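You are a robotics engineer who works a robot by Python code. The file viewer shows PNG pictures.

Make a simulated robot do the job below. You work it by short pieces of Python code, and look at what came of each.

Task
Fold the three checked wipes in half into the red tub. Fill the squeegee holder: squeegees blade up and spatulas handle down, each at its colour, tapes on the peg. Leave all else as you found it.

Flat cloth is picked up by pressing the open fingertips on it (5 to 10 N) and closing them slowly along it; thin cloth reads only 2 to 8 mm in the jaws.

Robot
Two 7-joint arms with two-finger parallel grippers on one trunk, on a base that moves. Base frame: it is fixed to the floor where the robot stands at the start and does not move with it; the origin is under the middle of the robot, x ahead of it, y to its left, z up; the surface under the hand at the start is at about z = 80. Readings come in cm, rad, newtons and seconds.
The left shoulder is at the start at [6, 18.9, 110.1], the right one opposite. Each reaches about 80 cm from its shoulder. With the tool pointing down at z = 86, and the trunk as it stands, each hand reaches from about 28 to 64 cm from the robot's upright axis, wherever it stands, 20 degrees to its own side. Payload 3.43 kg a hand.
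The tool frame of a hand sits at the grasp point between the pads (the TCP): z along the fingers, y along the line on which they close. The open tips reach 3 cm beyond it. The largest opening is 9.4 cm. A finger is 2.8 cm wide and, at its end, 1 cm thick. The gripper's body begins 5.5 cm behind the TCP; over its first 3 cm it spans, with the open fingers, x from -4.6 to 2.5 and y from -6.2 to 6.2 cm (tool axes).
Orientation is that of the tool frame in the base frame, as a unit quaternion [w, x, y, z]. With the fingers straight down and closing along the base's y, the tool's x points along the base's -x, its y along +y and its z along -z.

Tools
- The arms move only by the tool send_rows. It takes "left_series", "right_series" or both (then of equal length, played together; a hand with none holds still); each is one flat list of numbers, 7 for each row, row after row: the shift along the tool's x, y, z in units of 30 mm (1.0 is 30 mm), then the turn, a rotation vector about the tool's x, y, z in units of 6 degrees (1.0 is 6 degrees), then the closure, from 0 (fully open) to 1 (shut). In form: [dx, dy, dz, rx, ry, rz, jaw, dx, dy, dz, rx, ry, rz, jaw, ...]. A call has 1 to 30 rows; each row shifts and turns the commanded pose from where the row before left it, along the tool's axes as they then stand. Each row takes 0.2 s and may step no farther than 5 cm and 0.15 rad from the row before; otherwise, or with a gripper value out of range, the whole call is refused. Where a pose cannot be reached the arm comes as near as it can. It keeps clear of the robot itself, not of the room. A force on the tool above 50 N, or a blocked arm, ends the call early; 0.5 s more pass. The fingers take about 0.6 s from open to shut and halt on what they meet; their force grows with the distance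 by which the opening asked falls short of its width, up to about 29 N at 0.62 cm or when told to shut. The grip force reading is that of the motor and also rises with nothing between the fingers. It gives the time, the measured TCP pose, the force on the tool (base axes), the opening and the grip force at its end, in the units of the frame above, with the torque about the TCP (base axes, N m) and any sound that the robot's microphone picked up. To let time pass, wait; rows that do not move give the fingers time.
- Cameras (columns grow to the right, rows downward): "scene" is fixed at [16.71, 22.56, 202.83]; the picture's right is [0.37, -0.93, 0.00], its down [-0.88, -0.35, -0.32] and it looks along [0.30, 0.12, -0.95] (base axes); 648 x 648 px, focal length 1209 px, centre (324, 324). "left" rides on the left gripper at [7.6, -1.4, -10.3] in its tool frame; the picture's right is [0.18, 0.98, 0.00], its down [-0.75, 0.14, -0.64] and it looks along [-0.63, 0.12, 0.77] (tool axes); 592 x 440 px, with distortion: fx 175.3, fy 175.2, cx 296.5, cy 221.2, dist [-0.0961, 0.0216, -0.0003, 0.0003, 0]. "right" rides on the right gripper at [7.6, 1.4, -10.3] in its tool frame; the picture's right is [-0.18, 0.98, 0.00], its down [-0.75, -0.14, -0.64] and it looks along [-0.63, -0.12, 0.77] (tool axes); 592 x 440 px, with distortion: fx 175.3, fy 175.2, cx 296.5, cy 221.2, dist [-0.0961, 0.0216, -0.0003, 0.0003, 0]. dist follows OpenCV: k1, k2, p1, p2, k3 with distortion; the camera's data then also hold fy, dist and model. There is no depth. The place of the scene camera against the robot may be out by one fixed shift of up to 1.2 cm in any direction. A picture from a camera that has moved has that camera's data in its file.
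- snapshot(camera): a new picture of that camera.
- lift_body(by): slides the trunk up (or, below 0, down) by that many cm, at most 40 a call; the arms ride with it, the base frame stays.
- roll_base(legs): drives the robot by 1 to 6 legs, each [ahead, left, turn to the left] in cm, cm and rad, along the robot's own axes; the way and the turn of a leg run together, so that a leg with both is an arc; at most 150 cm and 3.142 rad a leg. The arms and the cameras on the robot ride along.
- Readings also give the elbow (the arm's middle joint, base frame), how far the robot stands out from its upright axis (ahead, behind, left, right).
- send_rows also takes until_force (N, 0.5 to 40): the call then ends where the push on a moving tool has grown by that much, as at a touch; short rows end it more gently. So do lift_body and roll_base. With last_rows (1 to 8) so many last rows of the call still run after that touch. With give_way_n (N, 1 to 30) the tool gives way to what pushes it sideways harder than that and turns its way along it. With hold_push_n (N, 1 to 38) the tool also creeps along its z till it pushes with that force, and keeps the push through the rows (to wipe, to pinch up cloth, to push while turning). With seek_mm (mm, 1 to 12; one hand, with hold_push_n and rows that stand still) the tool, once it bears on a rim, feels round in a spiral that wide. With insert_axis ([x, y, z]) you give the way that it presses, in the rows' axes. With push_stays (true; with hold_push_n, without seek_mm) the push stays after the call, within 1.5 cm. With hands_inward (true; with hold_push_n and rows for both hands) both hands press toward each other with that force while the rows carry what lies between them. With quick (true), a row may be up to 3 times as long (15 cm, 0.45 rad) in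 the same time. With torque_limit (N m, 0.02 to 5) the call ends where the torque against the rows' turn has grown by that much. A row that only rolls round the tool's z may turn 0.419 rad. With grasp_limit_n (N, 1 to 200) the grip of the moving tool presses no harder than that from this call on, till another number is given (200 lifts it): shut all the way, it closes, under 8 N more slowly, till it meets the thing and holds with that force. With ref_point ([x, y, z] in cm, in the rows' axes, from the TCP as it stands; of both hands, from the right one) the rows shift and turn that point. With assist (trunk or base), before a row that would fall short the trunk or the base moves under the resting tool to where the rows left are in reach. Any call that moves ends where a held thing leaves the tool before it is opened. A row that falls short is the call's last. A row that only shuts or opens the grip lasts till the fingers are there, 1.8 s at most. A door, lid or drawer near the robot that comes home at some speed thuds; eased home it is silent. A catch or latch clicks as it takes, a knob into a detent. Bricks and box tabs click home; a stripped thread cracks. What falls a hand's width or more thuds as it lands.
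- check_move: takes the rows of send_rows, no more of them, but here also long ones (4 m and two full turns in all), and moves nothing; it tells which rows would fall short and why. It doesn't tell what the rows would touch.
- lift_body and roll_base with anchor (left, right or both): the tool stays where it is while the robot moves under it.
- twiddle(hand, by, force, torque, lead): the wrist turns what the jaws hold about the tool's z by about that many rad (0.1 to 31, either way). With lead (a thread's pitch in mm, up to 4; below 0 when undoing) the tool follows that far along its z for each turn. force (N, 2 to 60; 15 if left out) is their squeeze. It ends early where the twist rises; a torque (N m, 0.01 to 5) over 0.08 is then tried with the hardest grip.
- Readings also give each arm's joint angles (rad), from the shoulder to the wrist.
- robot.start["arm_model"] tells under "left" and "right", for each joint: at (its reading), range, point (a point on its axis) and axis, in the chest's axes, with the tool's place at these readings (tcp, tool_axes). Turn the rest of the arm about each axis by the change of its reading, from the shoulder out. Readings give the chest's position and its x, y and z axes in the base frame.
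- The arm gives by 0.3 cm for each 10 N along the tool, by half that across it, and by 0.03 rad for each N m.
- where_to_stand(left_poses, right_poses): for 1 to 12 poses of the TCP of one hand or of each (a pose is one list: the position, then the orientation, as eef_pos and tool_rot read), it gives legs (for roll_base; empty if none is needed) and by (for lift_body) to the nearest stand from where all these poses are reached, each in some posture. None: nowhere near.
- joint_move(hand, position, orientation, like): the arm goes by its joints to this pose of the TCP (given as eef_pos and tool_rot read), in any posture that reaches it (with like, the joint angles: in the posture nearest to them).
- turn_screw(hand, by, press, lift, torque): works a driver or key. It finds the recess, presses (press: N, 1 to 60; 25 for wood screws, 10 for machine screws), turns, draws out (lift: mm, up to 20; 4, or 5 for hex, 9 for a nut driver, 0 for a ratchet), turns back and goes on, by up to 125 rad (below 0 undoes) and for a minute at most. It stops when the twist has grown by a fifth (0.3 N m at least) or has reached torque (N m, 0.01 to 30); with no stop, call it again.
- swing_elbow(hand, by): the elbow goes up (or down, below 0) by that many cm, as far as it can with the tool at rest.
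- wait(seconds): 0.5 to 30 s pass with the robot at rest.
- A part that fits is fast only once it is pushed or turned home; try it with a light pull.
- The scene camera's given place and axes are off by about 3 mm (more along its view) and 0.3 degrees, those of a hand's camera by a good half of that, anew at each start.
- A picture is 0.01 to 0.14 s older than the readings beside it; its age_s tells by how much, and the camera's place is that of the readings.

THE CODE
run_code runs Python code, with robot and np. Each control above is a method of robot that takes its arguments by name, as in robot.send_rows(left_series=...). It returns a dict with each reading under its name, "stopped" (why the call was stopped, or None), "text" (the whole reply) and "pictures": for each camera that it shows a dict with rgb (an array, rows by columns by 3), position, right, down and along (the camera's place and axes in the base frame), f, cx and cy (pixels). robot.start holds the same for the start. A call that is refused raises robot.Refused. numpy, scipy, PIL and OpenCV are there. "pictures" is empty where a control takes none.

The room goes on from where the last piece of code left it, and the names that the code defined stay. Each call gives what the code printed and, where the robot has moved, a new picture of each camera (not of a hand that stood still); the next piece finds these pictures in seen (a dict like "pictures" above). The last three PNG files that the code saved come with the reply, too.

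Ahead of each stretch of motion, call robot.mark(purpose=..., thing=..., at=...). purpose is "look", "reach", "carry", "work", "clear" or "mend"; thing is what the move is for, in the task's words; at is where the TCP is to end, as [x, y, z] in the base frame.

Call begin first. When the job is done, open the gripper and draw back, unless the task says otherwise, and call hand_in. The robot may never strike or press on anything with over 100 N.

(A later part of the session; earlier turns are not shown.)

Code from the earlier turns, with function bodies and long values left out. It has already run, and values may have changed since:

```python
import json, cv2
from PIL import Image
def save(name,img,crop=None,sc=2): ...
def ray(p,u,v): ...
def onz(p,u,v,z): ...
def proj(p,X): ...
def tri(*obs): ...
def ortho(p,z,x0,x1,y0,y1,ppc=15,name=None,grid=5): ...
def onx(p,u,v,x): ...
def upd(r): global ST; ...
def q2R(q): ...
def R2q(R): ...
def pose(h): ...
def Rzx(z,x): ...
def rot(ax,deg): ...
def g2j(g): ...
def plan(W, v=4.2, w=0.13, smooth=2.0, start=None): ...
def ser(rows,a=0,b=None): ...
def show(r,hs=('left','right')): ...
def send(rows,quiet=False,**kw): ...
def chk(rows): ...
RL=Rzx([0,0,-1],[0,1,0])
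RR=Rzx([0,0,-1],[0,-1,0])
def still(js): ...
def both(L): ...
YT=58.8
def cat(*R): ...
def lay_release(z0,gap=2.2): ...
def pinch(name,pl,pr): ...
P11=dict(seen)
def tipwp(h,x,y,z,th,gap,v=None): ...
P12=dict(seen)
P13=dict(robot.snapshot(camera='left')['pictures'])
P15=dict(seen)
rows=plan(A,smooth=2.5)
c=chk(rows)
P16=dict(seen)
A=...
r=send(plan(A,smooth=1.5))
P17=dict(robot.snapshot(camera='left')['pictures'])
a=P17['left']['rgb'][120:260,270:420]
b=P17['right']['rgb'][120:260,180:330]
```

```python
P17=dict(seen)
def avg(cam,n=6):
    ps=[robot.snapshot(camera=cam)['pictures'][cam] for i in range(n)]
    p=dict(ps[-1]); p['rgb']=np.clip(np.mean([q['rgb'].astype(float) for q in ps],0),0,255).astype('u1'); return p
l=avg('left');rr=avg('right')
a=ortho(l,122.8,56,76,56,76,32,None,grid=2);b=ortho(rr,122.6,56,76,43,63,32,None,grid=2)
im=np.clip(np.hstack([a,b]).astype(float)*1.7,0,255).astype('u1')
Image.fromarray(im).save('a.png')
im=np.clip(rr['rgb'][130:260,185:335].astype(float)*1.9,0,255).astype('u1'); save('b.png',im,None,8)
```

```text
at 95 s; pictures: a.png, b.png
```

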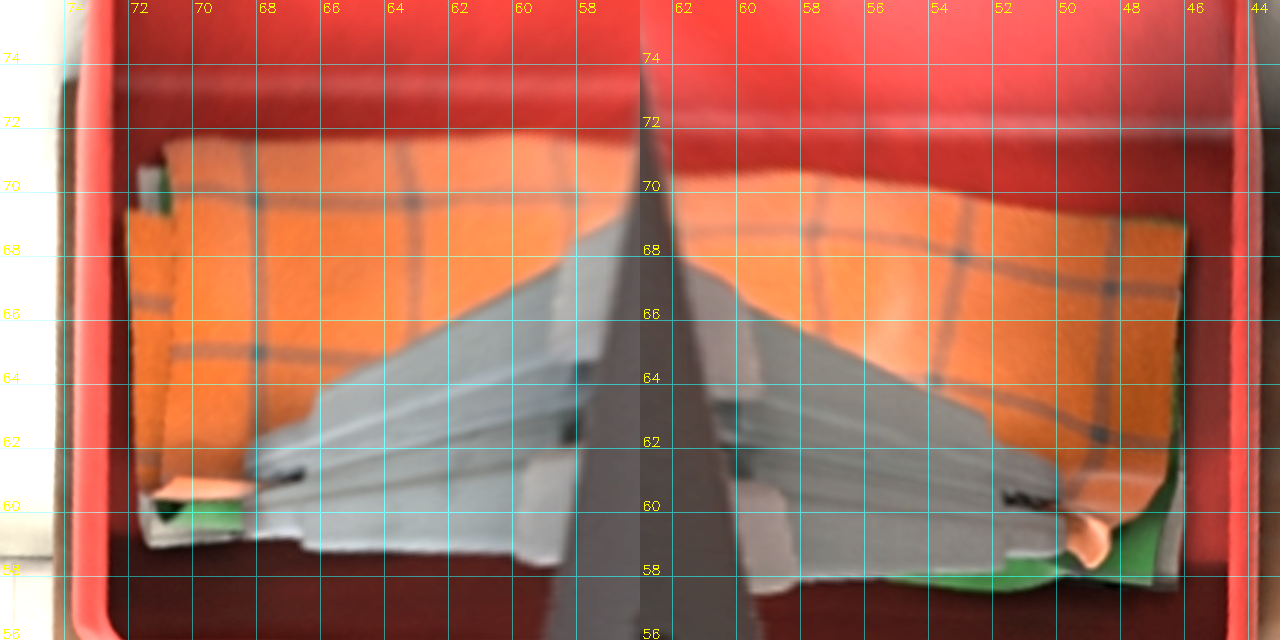

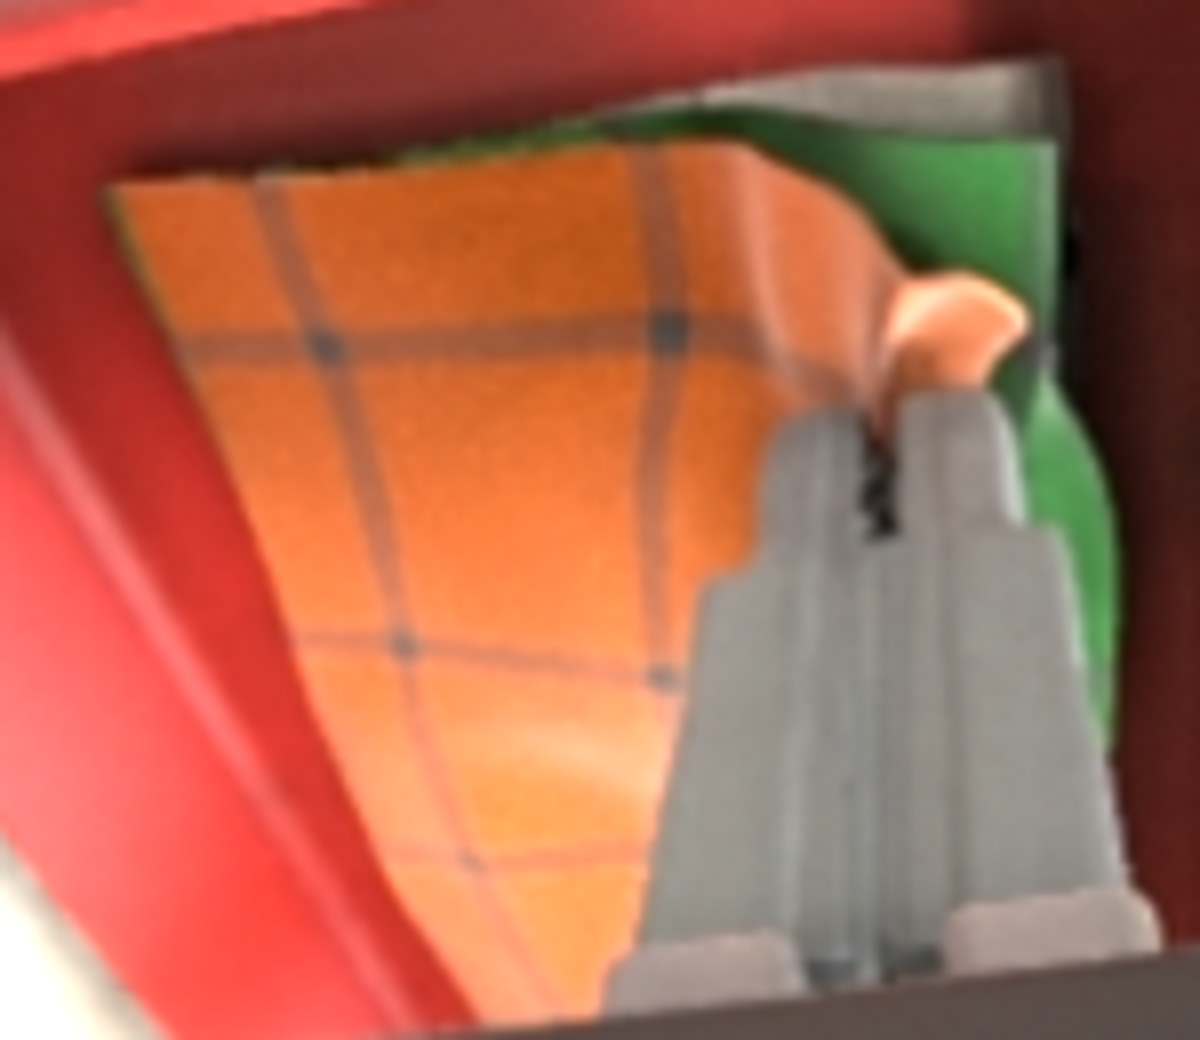

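```python
def enh(im,g=1.8): return np.clip(im.astype(float)*g,0,255).astype('u1')
ims=[enh(ortho(p,z,56,73,44,64,32,None,grid=None)) for p,z in [(P16['right'],122.3),(P16['left'],122.8),(P13['right'],122.3),(P12['right'],122.3)]]
Image.fromarray(np.vstack([np.hstack(ims[:2]),np.hstack(ims[2:])])).save('a.png')
save('b.png',enh(P16['scene']['rgb'],1.6),(110,0,300,110),7)
save('c.png',enh(P16['right']['rgb'],1.6),(330,90,490,250),8)
```

```text
at 95 s; pictures: a.png, b.png, c.png
```

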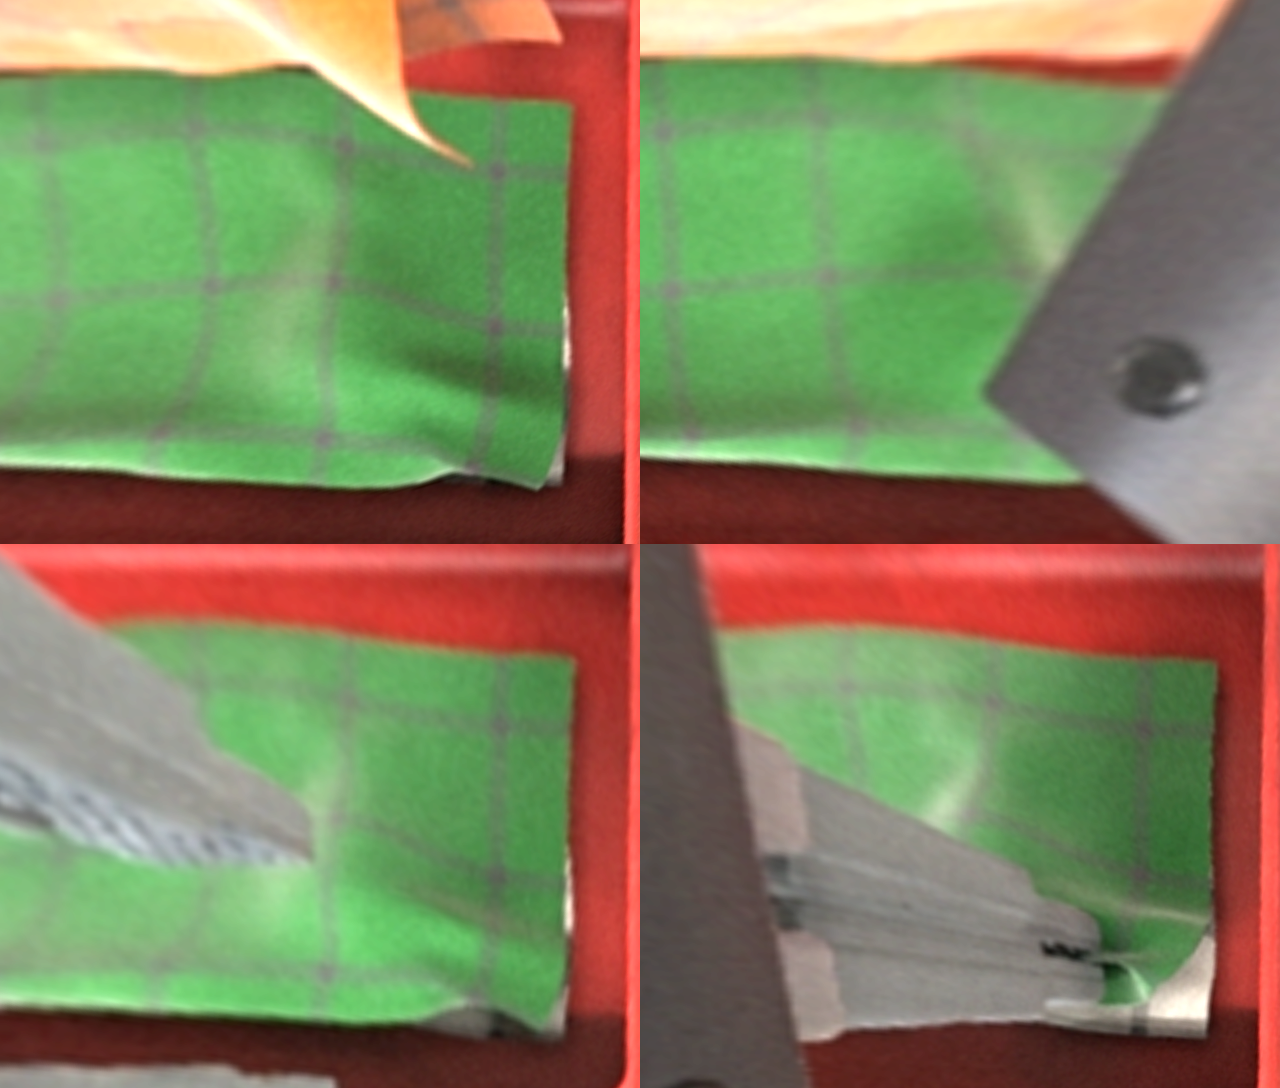

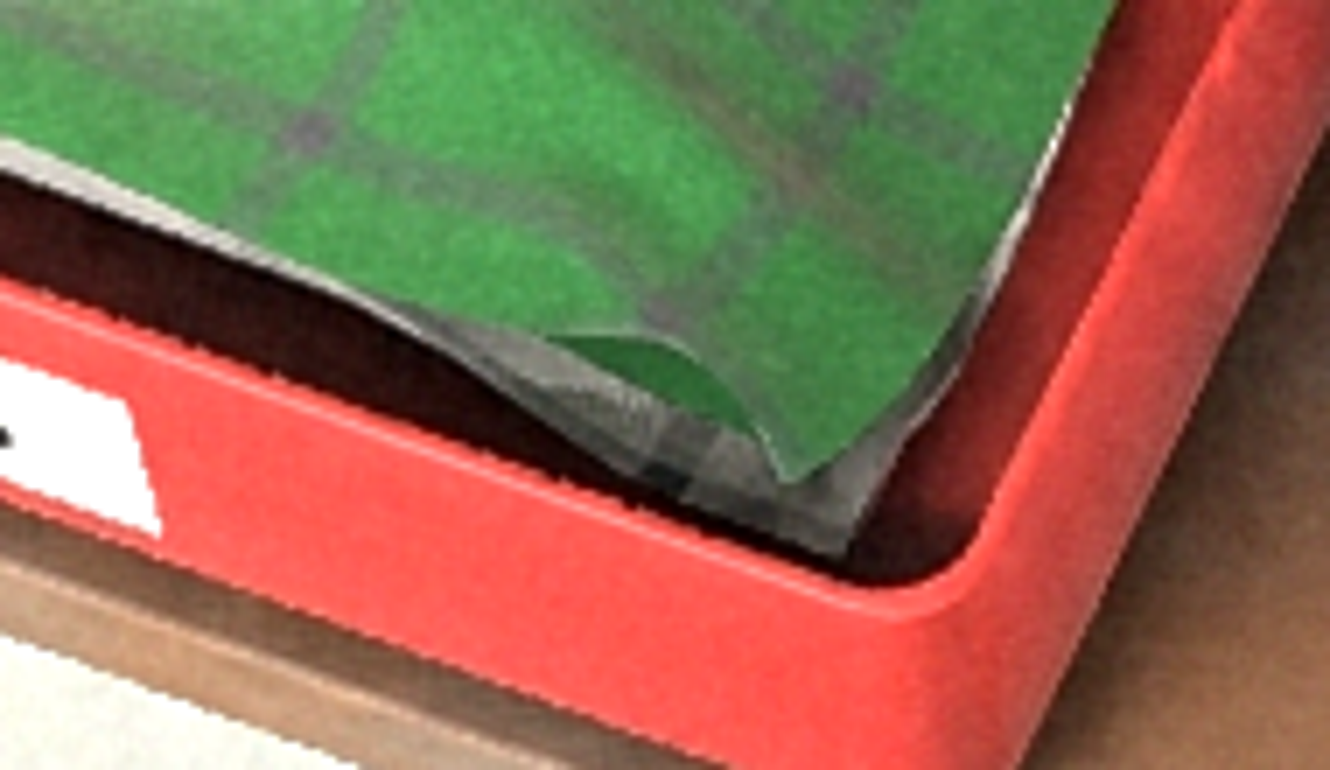

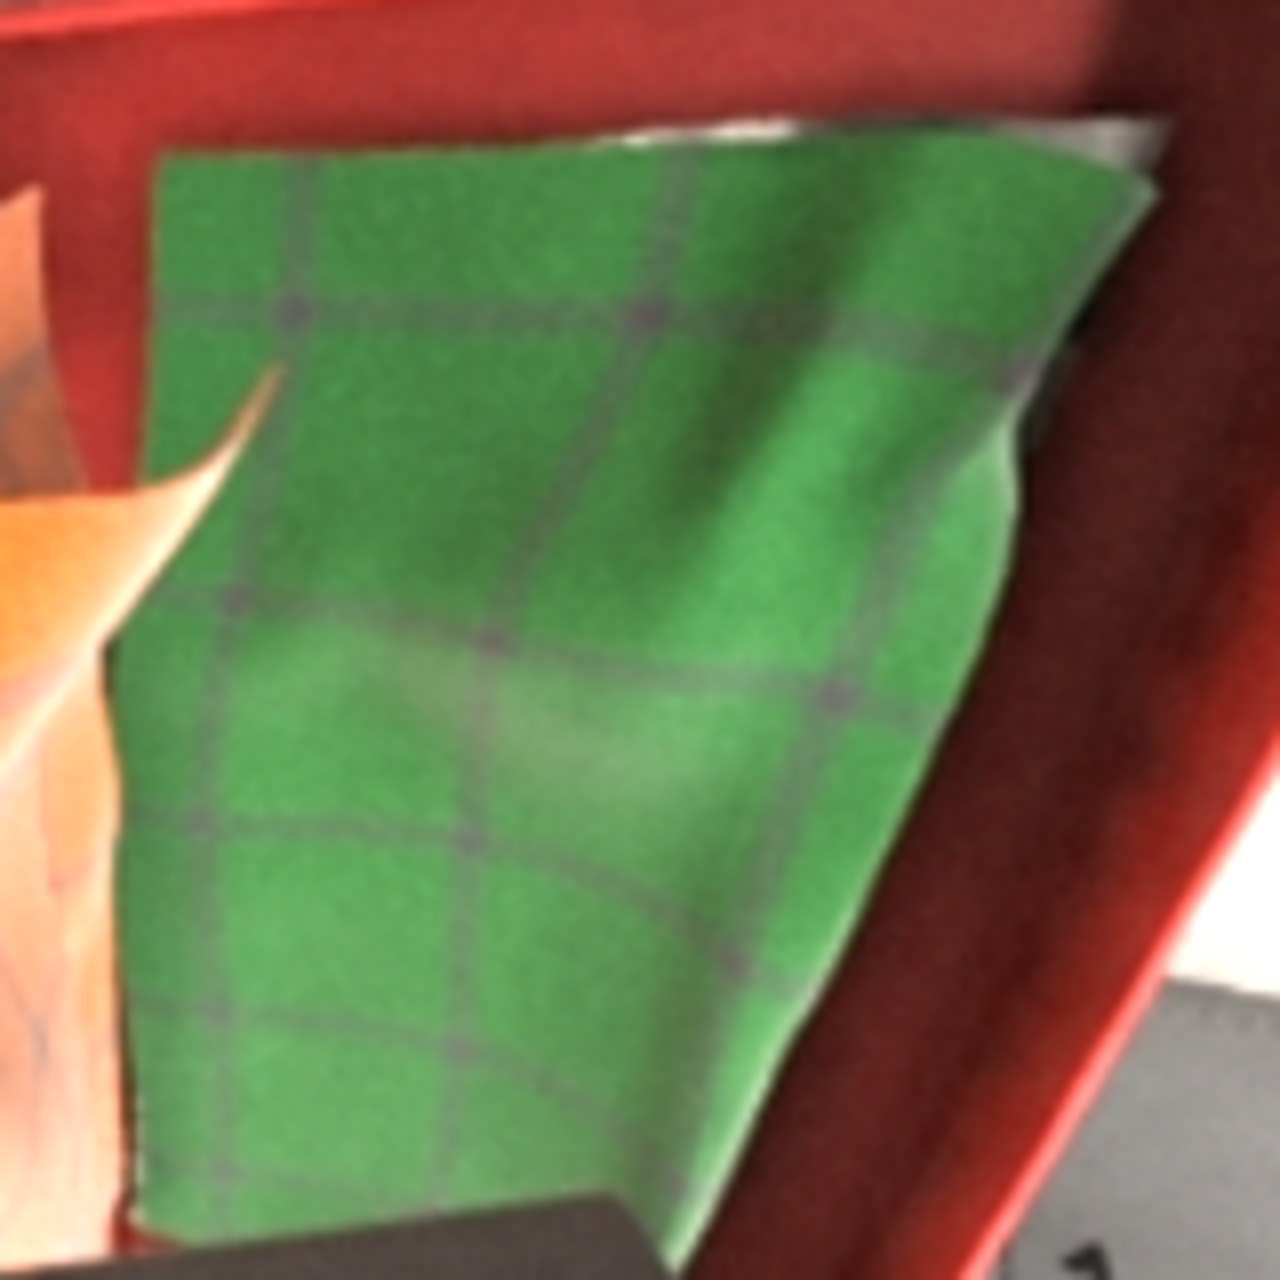

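```python
robot.mark(purpose='mend',thing='orange checked wipe',at=[63.5,68,133])
A=both([(62.3,YT+.2,127.6,13,0,1.5),(64.3,YT+.2,130.2,18,0,1.5)])
r=send(plan(A,smooth=1.5))
l=avg('left',3);rr=avg('right',3);P18={'left':l,'right':rr}
a=l['rgb'][90:260,210:380];b=rr['rgb'][90:260,220:390]
save('a.png',enh(np.hstack([a,b]),1.4),None,4.5)
```

```text
t 97.9 stopped: None | base [0.11, 55.44, -0.014] chest z 141.43
  left [63.92, 68.0, 133.41] z [ 0.31 -0.01 -0.95] y [ 0.95 -0.    0.31] F [0.6, -2.3, -0.4] gap 0.22 gf 29.3 elbow [31.2, 71.2, 160.9] q [-0.108, 0.726, 0.145, 1.117, -0.04, 0.84, -1.435]
  right [63.38, 49.93, 133.03] z [ 0.3   0.   -0.95] y [-0.95 -0.   -0.3 ] F [0.3, 1.9, 0.5] gap 0.22 gf 29.1 elbow [31.19, 43.09, 159.61] q [-0.272, 0.805, 0.099, 1.049, -0.099, 0.892, -1.262]
  > left joints allow a turn about the tool's z of: [1.571, -4.363]
  > right joints allow a turn about the tool's z of: [4.189, -1.745]
at 98 s; pictures: scene, right, left, a.png
```

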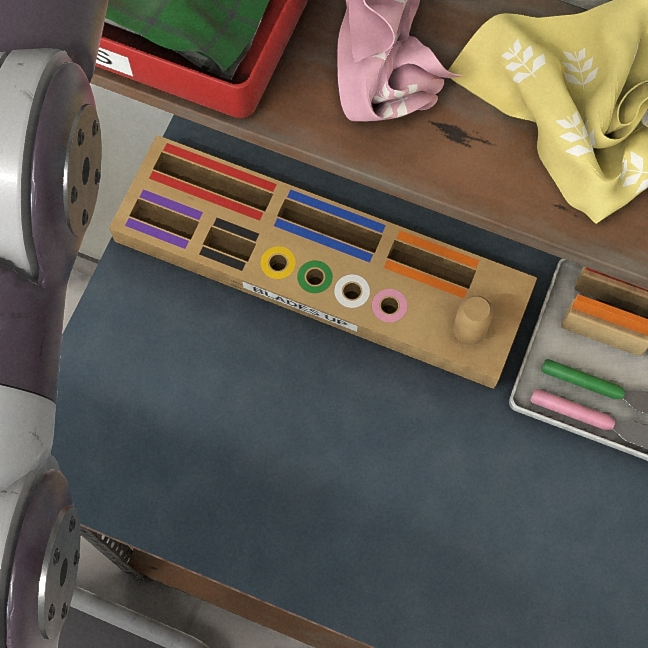

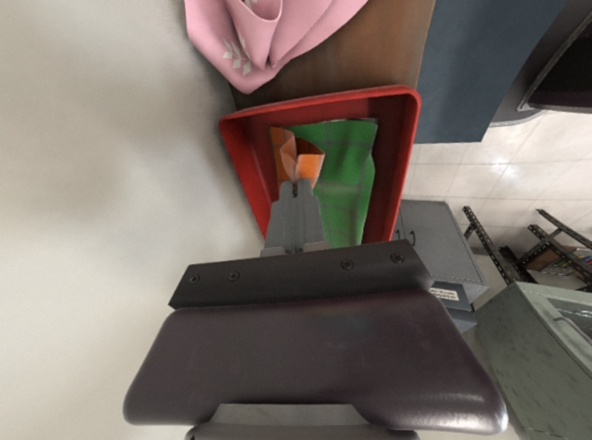

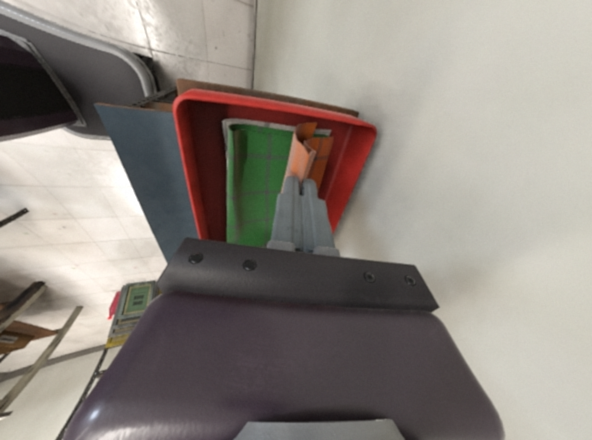

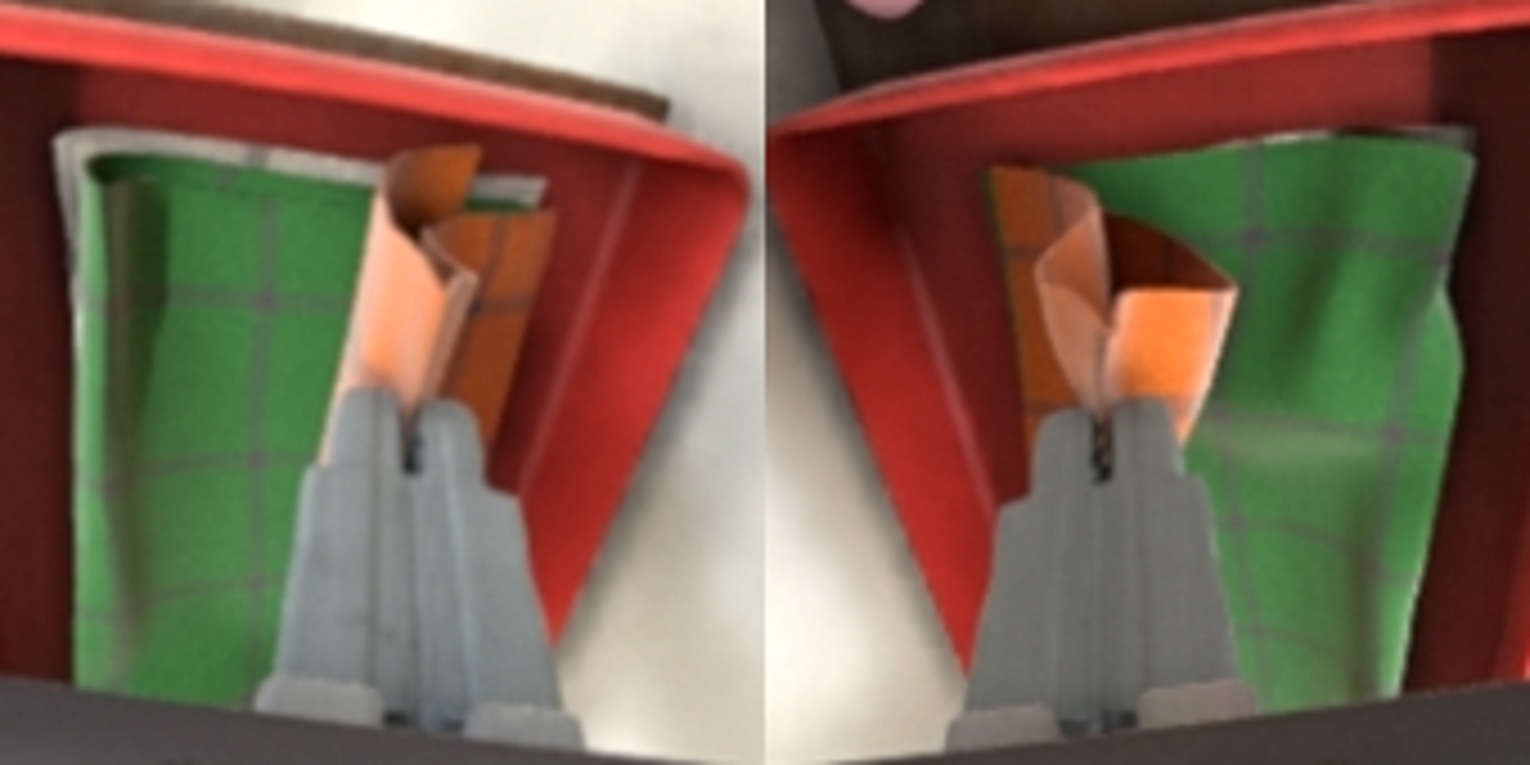

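```python
s=avg('scene',12); rr=avg('right',10); l=avg('left',10)
def gam(im,g=0.6,k=1.15): return np.clip(255*k*(im/255.)**g,0,255).astype('u1')
save('a.png',gam(s['rgb']),(150,0,280,100),10)
save('b.png',gam(rr['rgb']),(260,100,390,250),9)
ims=[gam(ortho(p,z,56,73,44,74,40,None,grid=None)) for p,z in [(rr,122.3),(l,122.8)]]
Image.fromarray(np.vstack(ims)).save('c.png')
print(onz(rr,295.5,137.1,122.6),onz(rr,220+(1000-765)/4.5,90+167/4.5,122.6))
```

```text
[ 66.34  47.45 122.6 ] [ 68.92  46.05 122.6 ]
at 98 s; pictures: a.png, b.png, c.png
```

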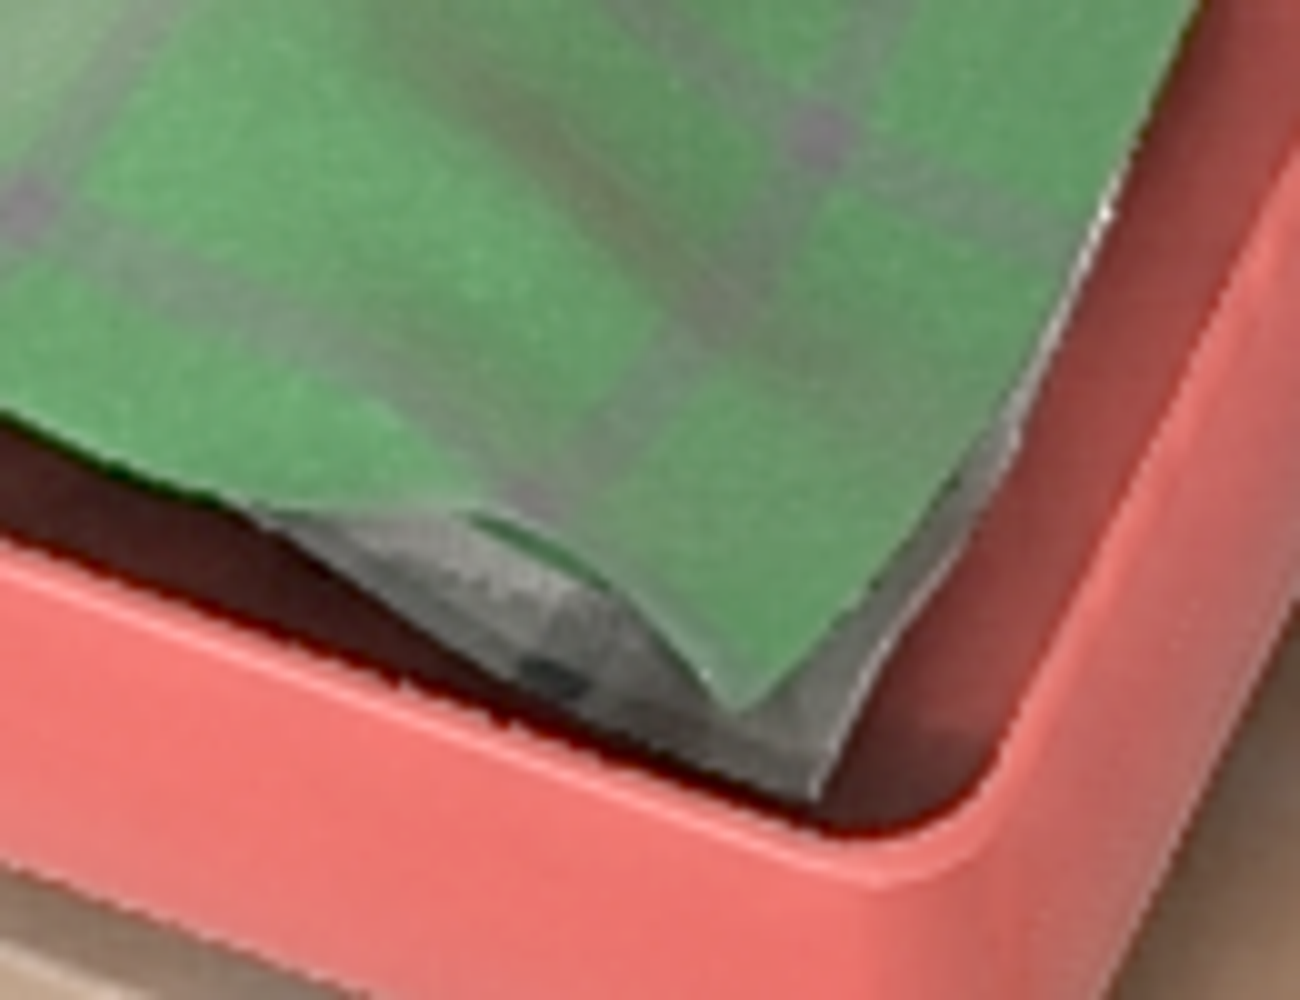

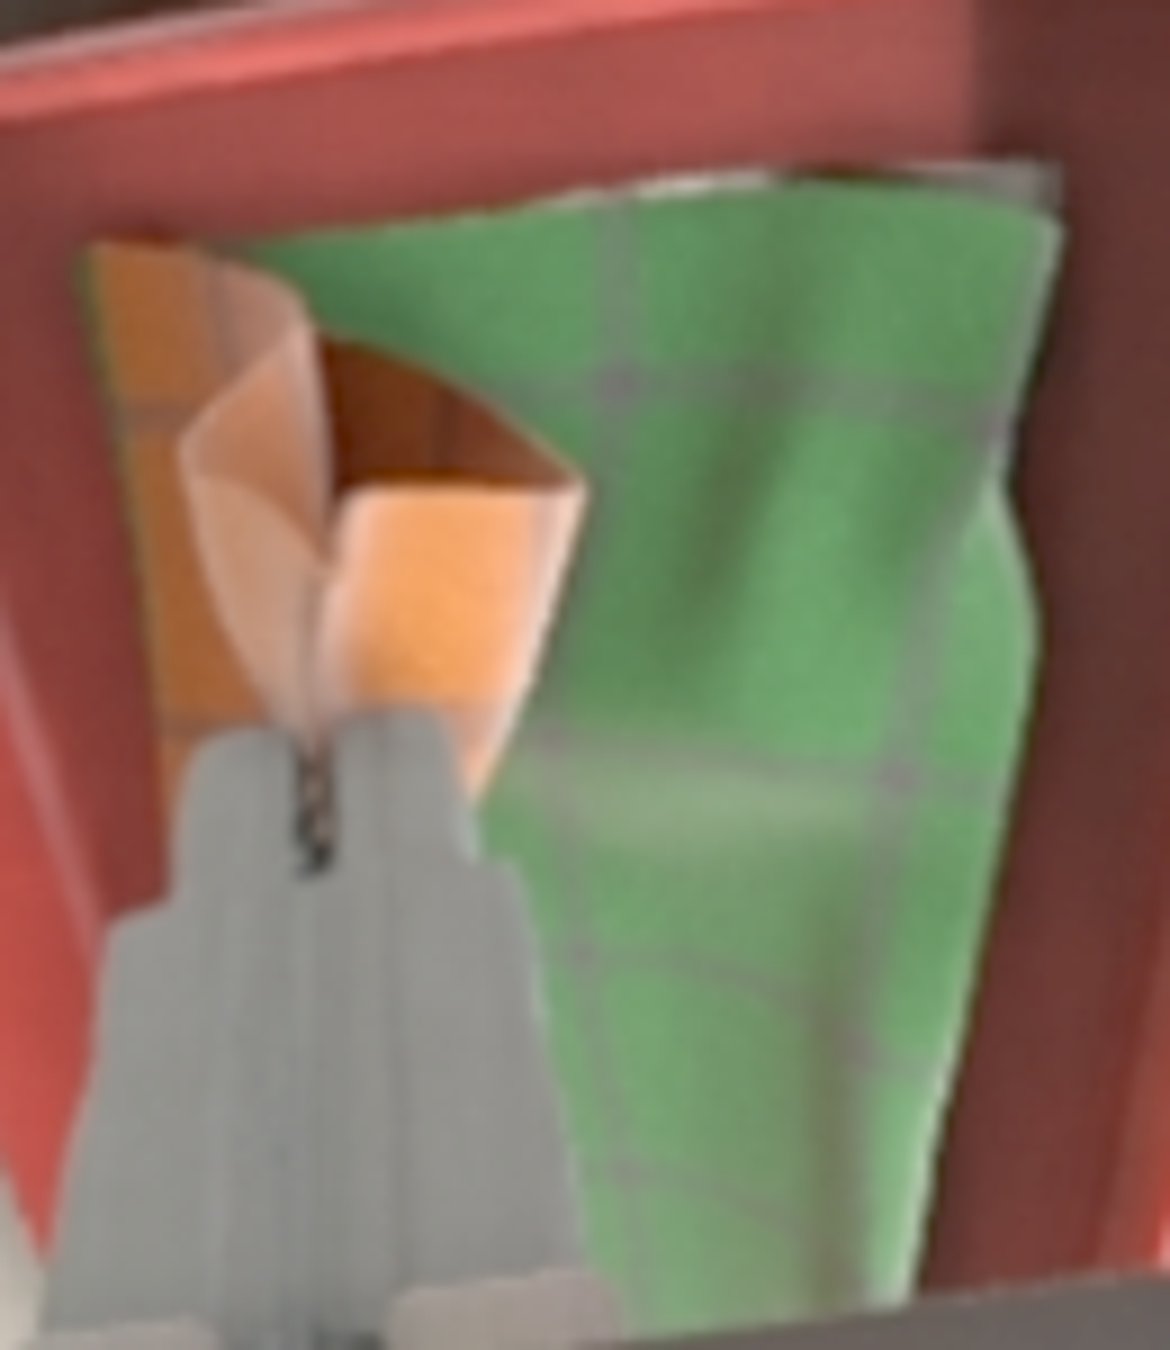

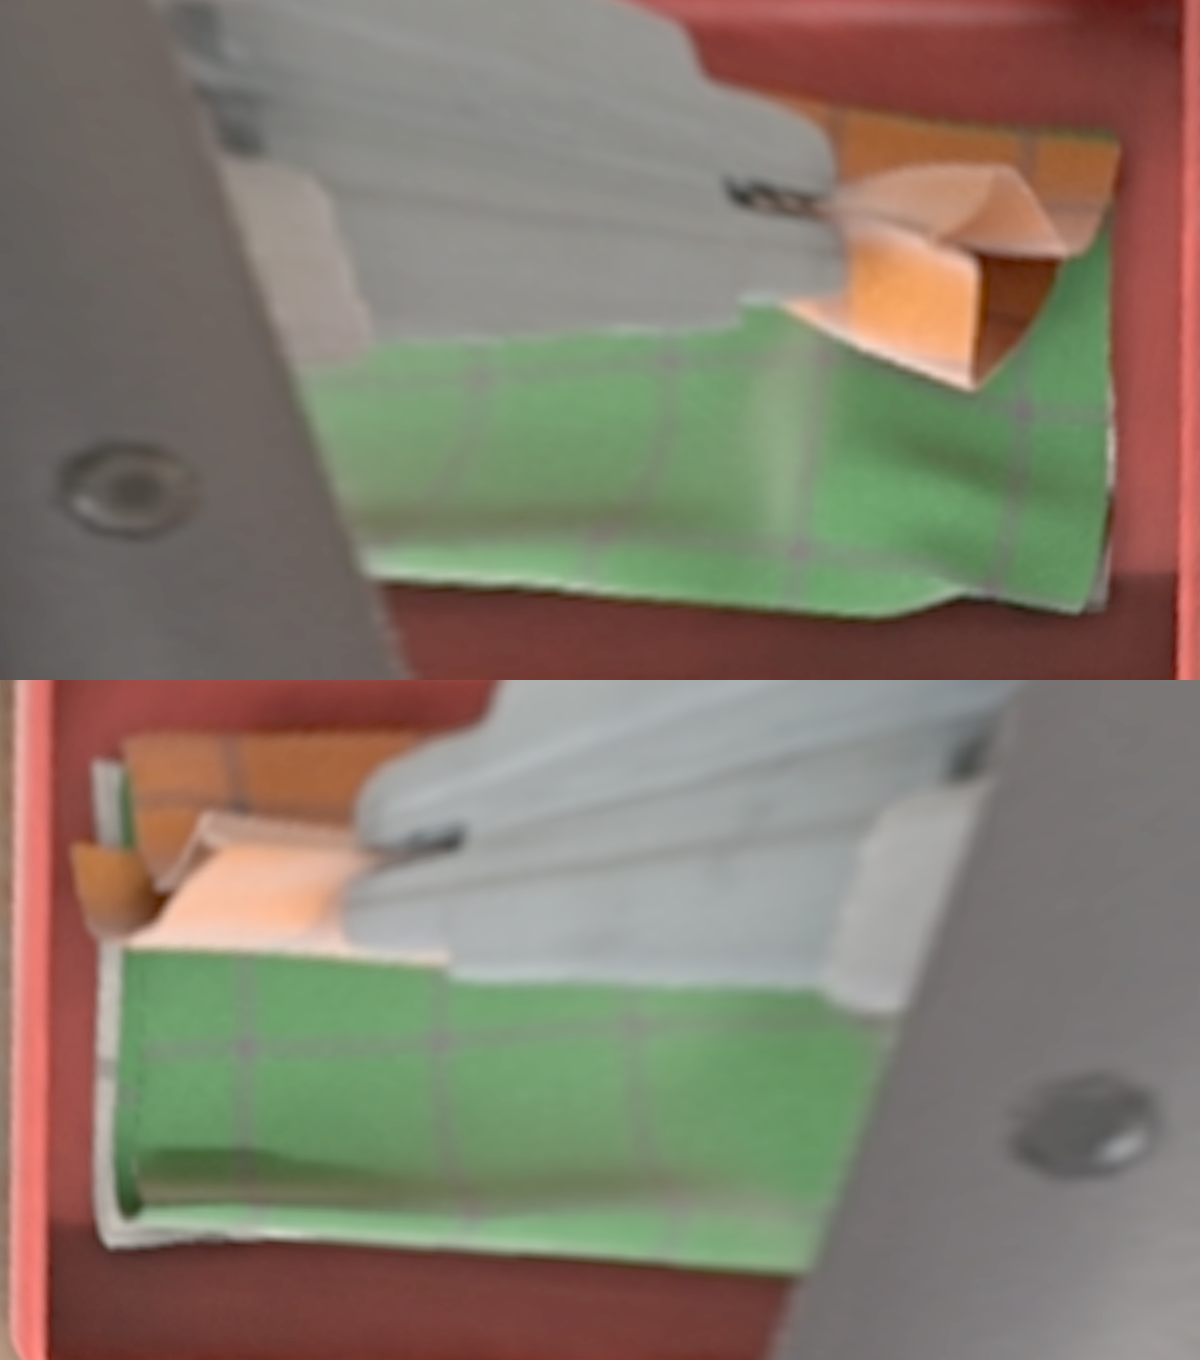

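```python
def zoom(im,box,sc,g=0.6,k=1.2):
    x0,y0,x1,y1=box; return cv2.resize(gam(im[y0:y1,x0:x1],g,k),None,fx=sc,fy=sc,interpolation=cv2.INTER_LANCZOS4)
a=zoom(s['rgb'],(215,5,275,80),12); b=zoom(P16['scene']['rgb'],(215,5,275,80),12)
Image.fromarray(np.hstack([a,b])).save('a.png')
a=zoom(rr['rgb'],(280,110,385,140),13); b=zoom(P16['right']['rgb'],(370,98,475,128),13); c=zoom(P13['right']['rgb'],(205,115,310,145),13); d=zoom(P11['right']['rgb'],(370,98,475,128),13)
Image.fromarray(np.vstack([a,b,c,d])).save('b.png')
```

```text
at 98 s; pictures: a.png, b.png
```

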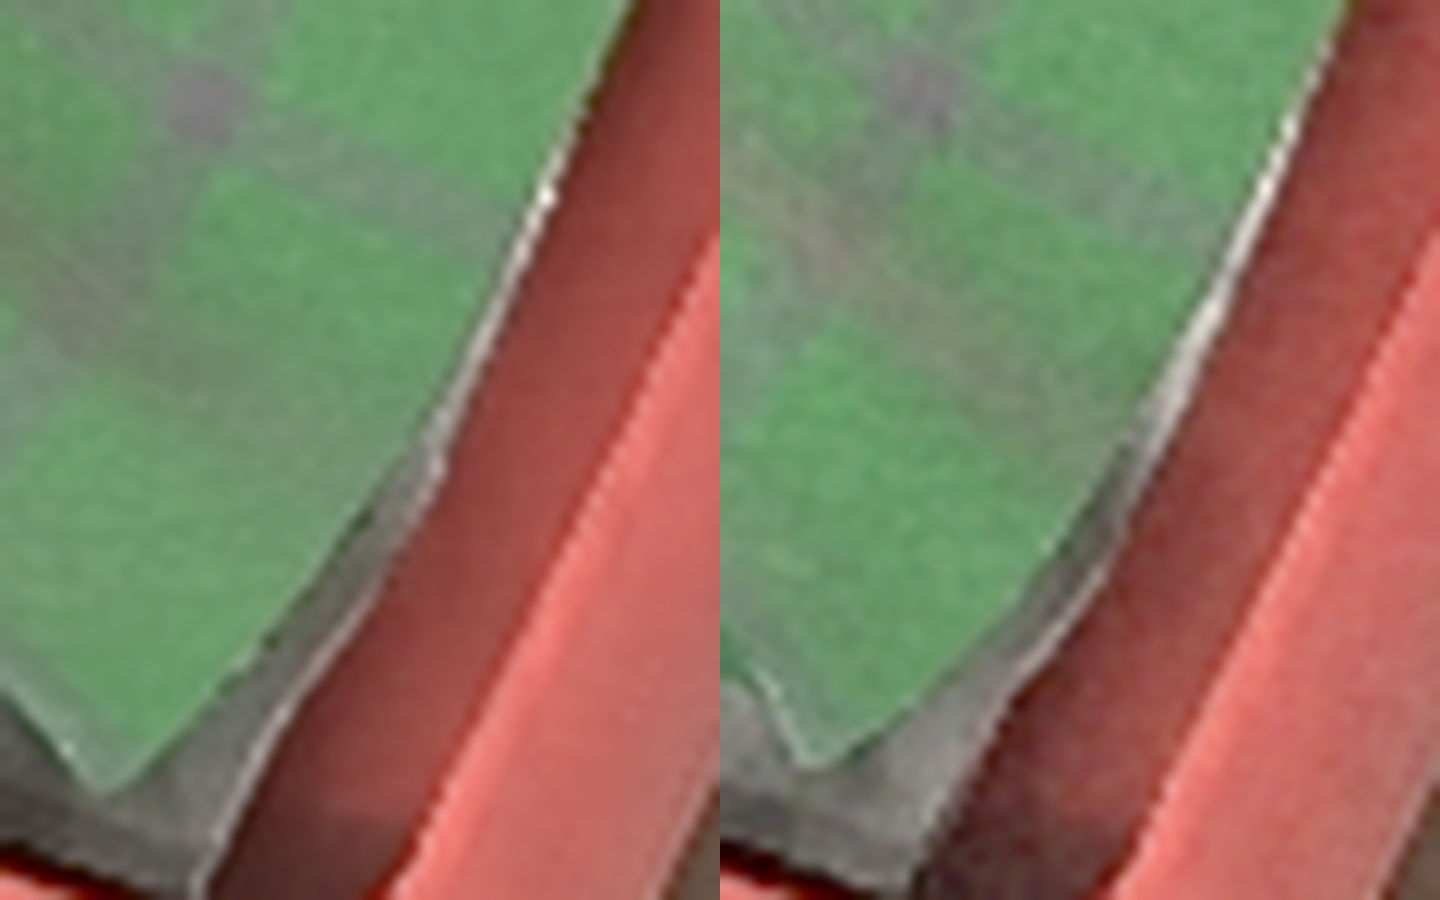

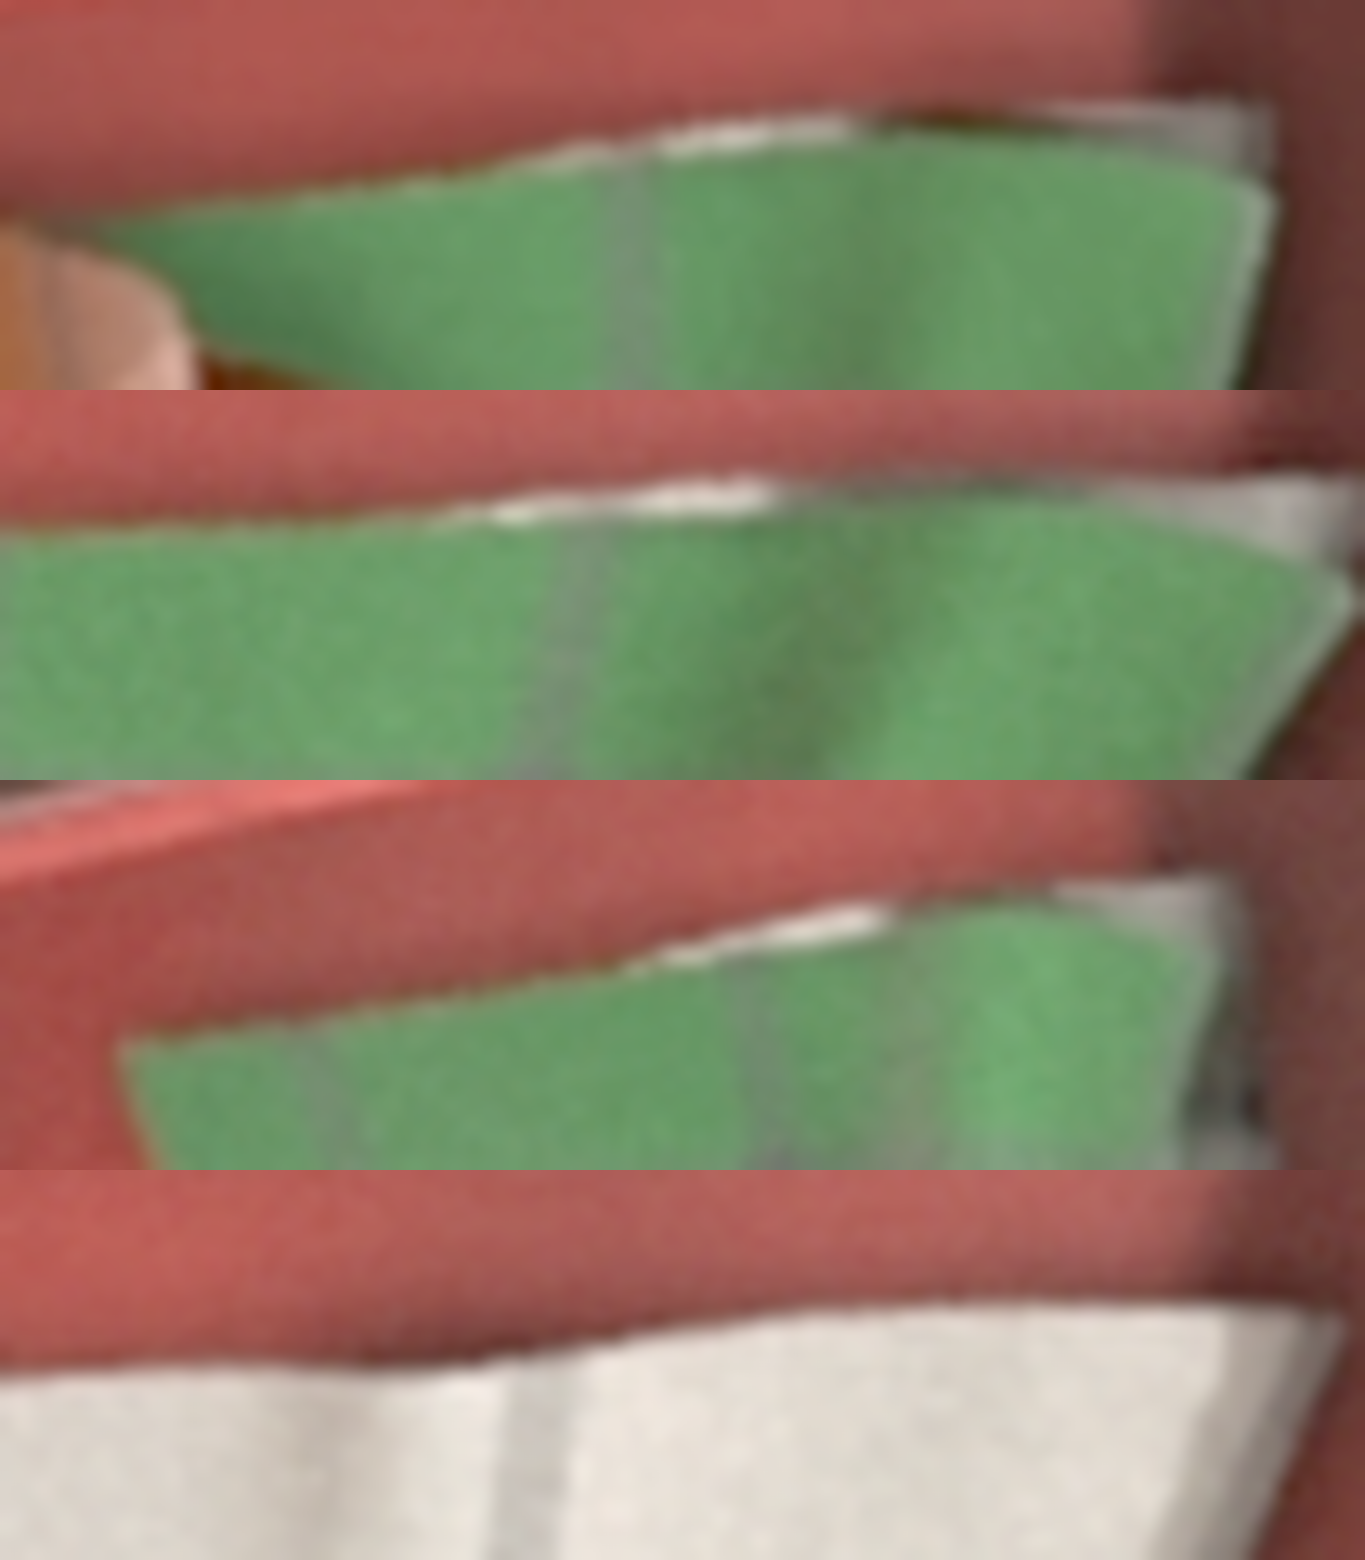

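```python
robot.mark(purpose='carry',thing='orange checked wipe',at=[59.6,67.8,127.4])
HS=8.85
A=both([(60.8,YT+.2,128.0,13,0,1.3),(59.5,YT+.2,124.1,10,0,1.3)])
r=send(plan(A,smooth=1.5),quiet=True)
robot.mark(purpose='clear',thing='orange checked wipe',at=[57,67.8,135])
r=send(lay_release(124.1))
l=avg('left',3);rr=avg('right',3);P19={'left':l,'right':rr}
a=ortho(l,123,54,76,43,75,20,None,grid=None);b=ortho(rr,122.8,54,76,43,75,20,None,grid=None)
Image.fromarray(gam(np.hstack([a,b]),0.8)).save('a.png')
```

```text
t 102.6 stopped: None | base [0.11, 55.44, -0.014] chest z 141.44
  left [57.06, 67.55, 135.26] z [ 0.17  0.   -0.98] y [0.98 0.   0.17] F [0.5, -0.1, -0.7] gap 3.52 gf 0.1 elbow [27.69, 71.09, 164.6] q [-0.131, 0.543, 0.187, 1.304, -0.033, 0.934, -1.41]
  right [56.6, 49.99, 134.93] z [ 0.17  0.   -0.99] y [-0.99 -0.   -0.17] F [-0.3, 0.1, 1.1] gap 3.33 gf 0.2 elbow [27.82, 42.7, 163.49] q [-0.293, 0.614, 0.147, 1.243, -0.056, 0.972, -1.262]
  > left joints allow a turn about the tool's z of: [1.571, -4.363]
  > right joints allow a turn about the tool's z of: [4.189, -1.745]
at 103 s; pictures: scene, right, left, a.png
```

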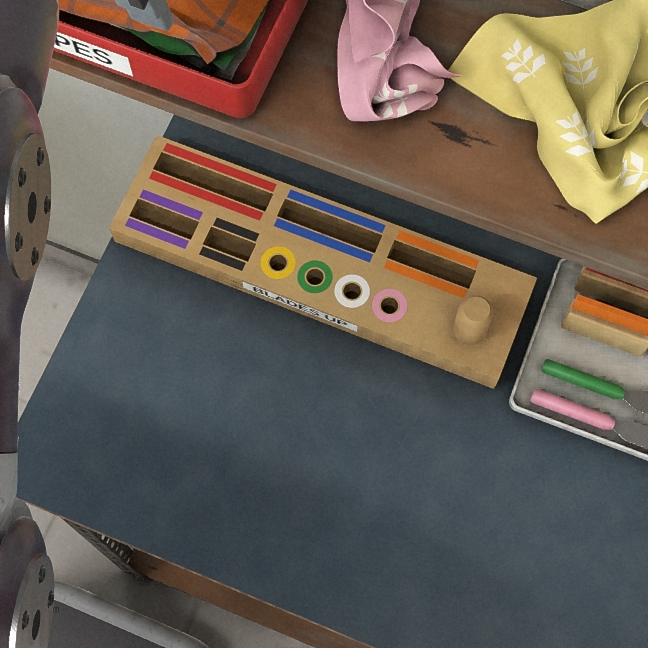

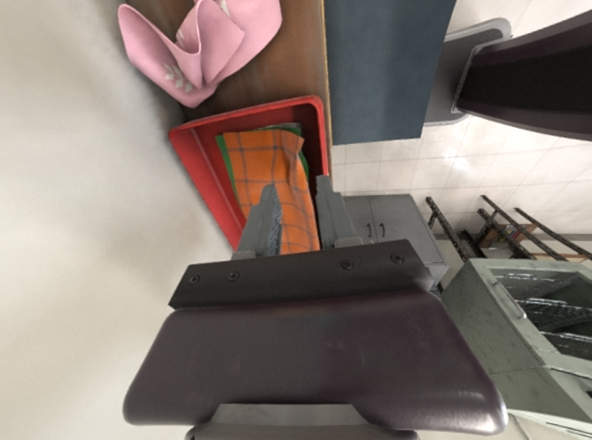

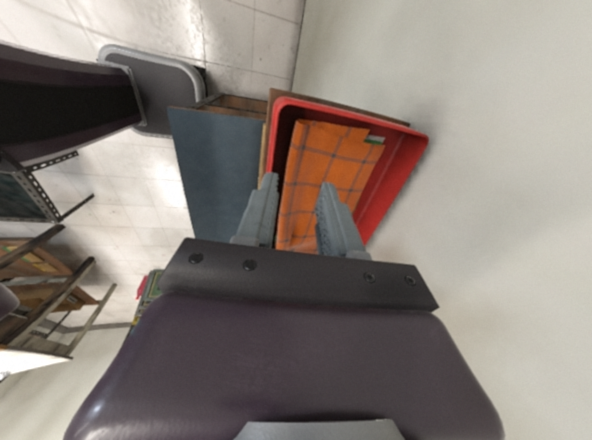

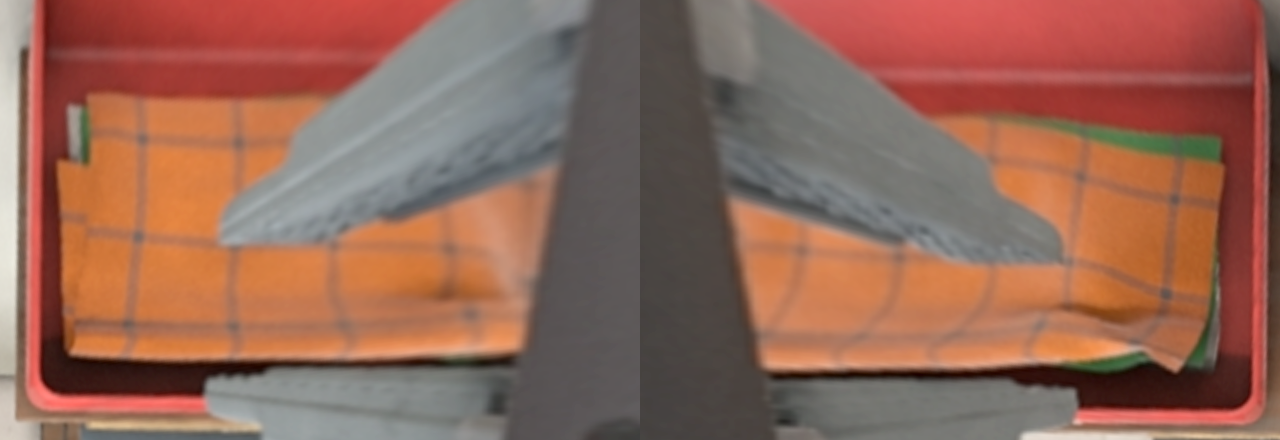

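```python
robot.mark(purpose='mend',thing='orange checked wipe',at=[68.8,67,125.3])
def tip(h,T,th,gap,v=None):
    R=rot('y',-th)*(RL if h=='left' else RR); w=(np.array(T,float)-3*R.apply([0,0,1]),R,gap); return w+((v,) if v else ())
W={'left':[tip('left',[66,67,129],23,0,3),tip('left',[69.7,67,124.0],25,0,1.8)],
   'right':[tip('right',[63,51,129],23,0,3),tip('right',[66.8,51,123.8],25,0,1.8)]}
rows=plan(W); c=chk(rows)
if 'every row is in reach' in c['text']:
    r=send(rows)
    r=send({'left':still([1]*7),'right':still([1]*7)},hold_push_n=2)
def tubview(name='a.png',n=3):
    l=avg('left',n);rr=avg('right',n)
    a=ortho(l,122.9,54,76,55,75,32,None,grid=2);b=ortho(rr,122.6,54,76,43,63,32,None,grid=2)
    Image.fromarray(gam(np.hstack([a,b]),0.7)).save(name); return {'left':l,'right':rr}
P20=tubview()
```

```text
rows 9 every row is in reach
t 104.9 stopped: None | base [0.11, 55.44, -0.014] chest z 141.43
  left [68.41, 67.06, 126.74] z [ 0.42  0.   -0.91] y [0.91 0.   0.42] F [0.5, -0.2, -0.5] gap 0.0 gf 22.6 elbow [34.3, 70.4, 155.7] q [-0.124, 0.899, 0.183, 0.998, -0.105, 0.63, -1.363]
  right [65.54, 50.95, 126.58] z [ 0.42 -0.01 -0.91] y [-0.91 -0.   -0.42] F [0.3, 0.0, 1.3] gap 0.0 gf 22.5 elbow [32.6, 44.1, 156.6] q [-0.295, 0.864, 0.194, 1.065, -0.225, 0.607, -1.131]
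  > left joints allow a turn about the tool's z of: [1.571, -4.363]
  > right joints allow a turn about the tool's z of: [4.014, -1.745]
t 106.7 stopped: None | base [0.11, 55.44, -0.014] chest z 141.43
  left [68.83, 67.02, 126.12] z [ 0.42  0.   -0.91] y [0.91 0.   0.42] F [0.4, -0.3, -0.6] gap 0.0 gf 22.5 elbow [34.69, 70.31, 155.11] q [-0.124, 0.927, 0.176, 0.976, -0.103, 0.632, -1.365]
  right [65.68, 50.9, 126.35] z [ 0.42 -0.01 -0.91] y [-0.91 -0.   -0.42] F [0.2, -0.2, 1.2] gap 0.0 gf 22.8 elbow [32.7, 44.09, 156.4] q [-0.293, 0.871, 0.194, 1.059, -0.223, 0.606, -1.131]
  > left joints allow a turn about the tool's z of: [1.571, -4.363]
  > right joints allow a turn about the tool's z of: [4.189, -1.745]
at 107 s; pictures: scene, right, left, a.png
```

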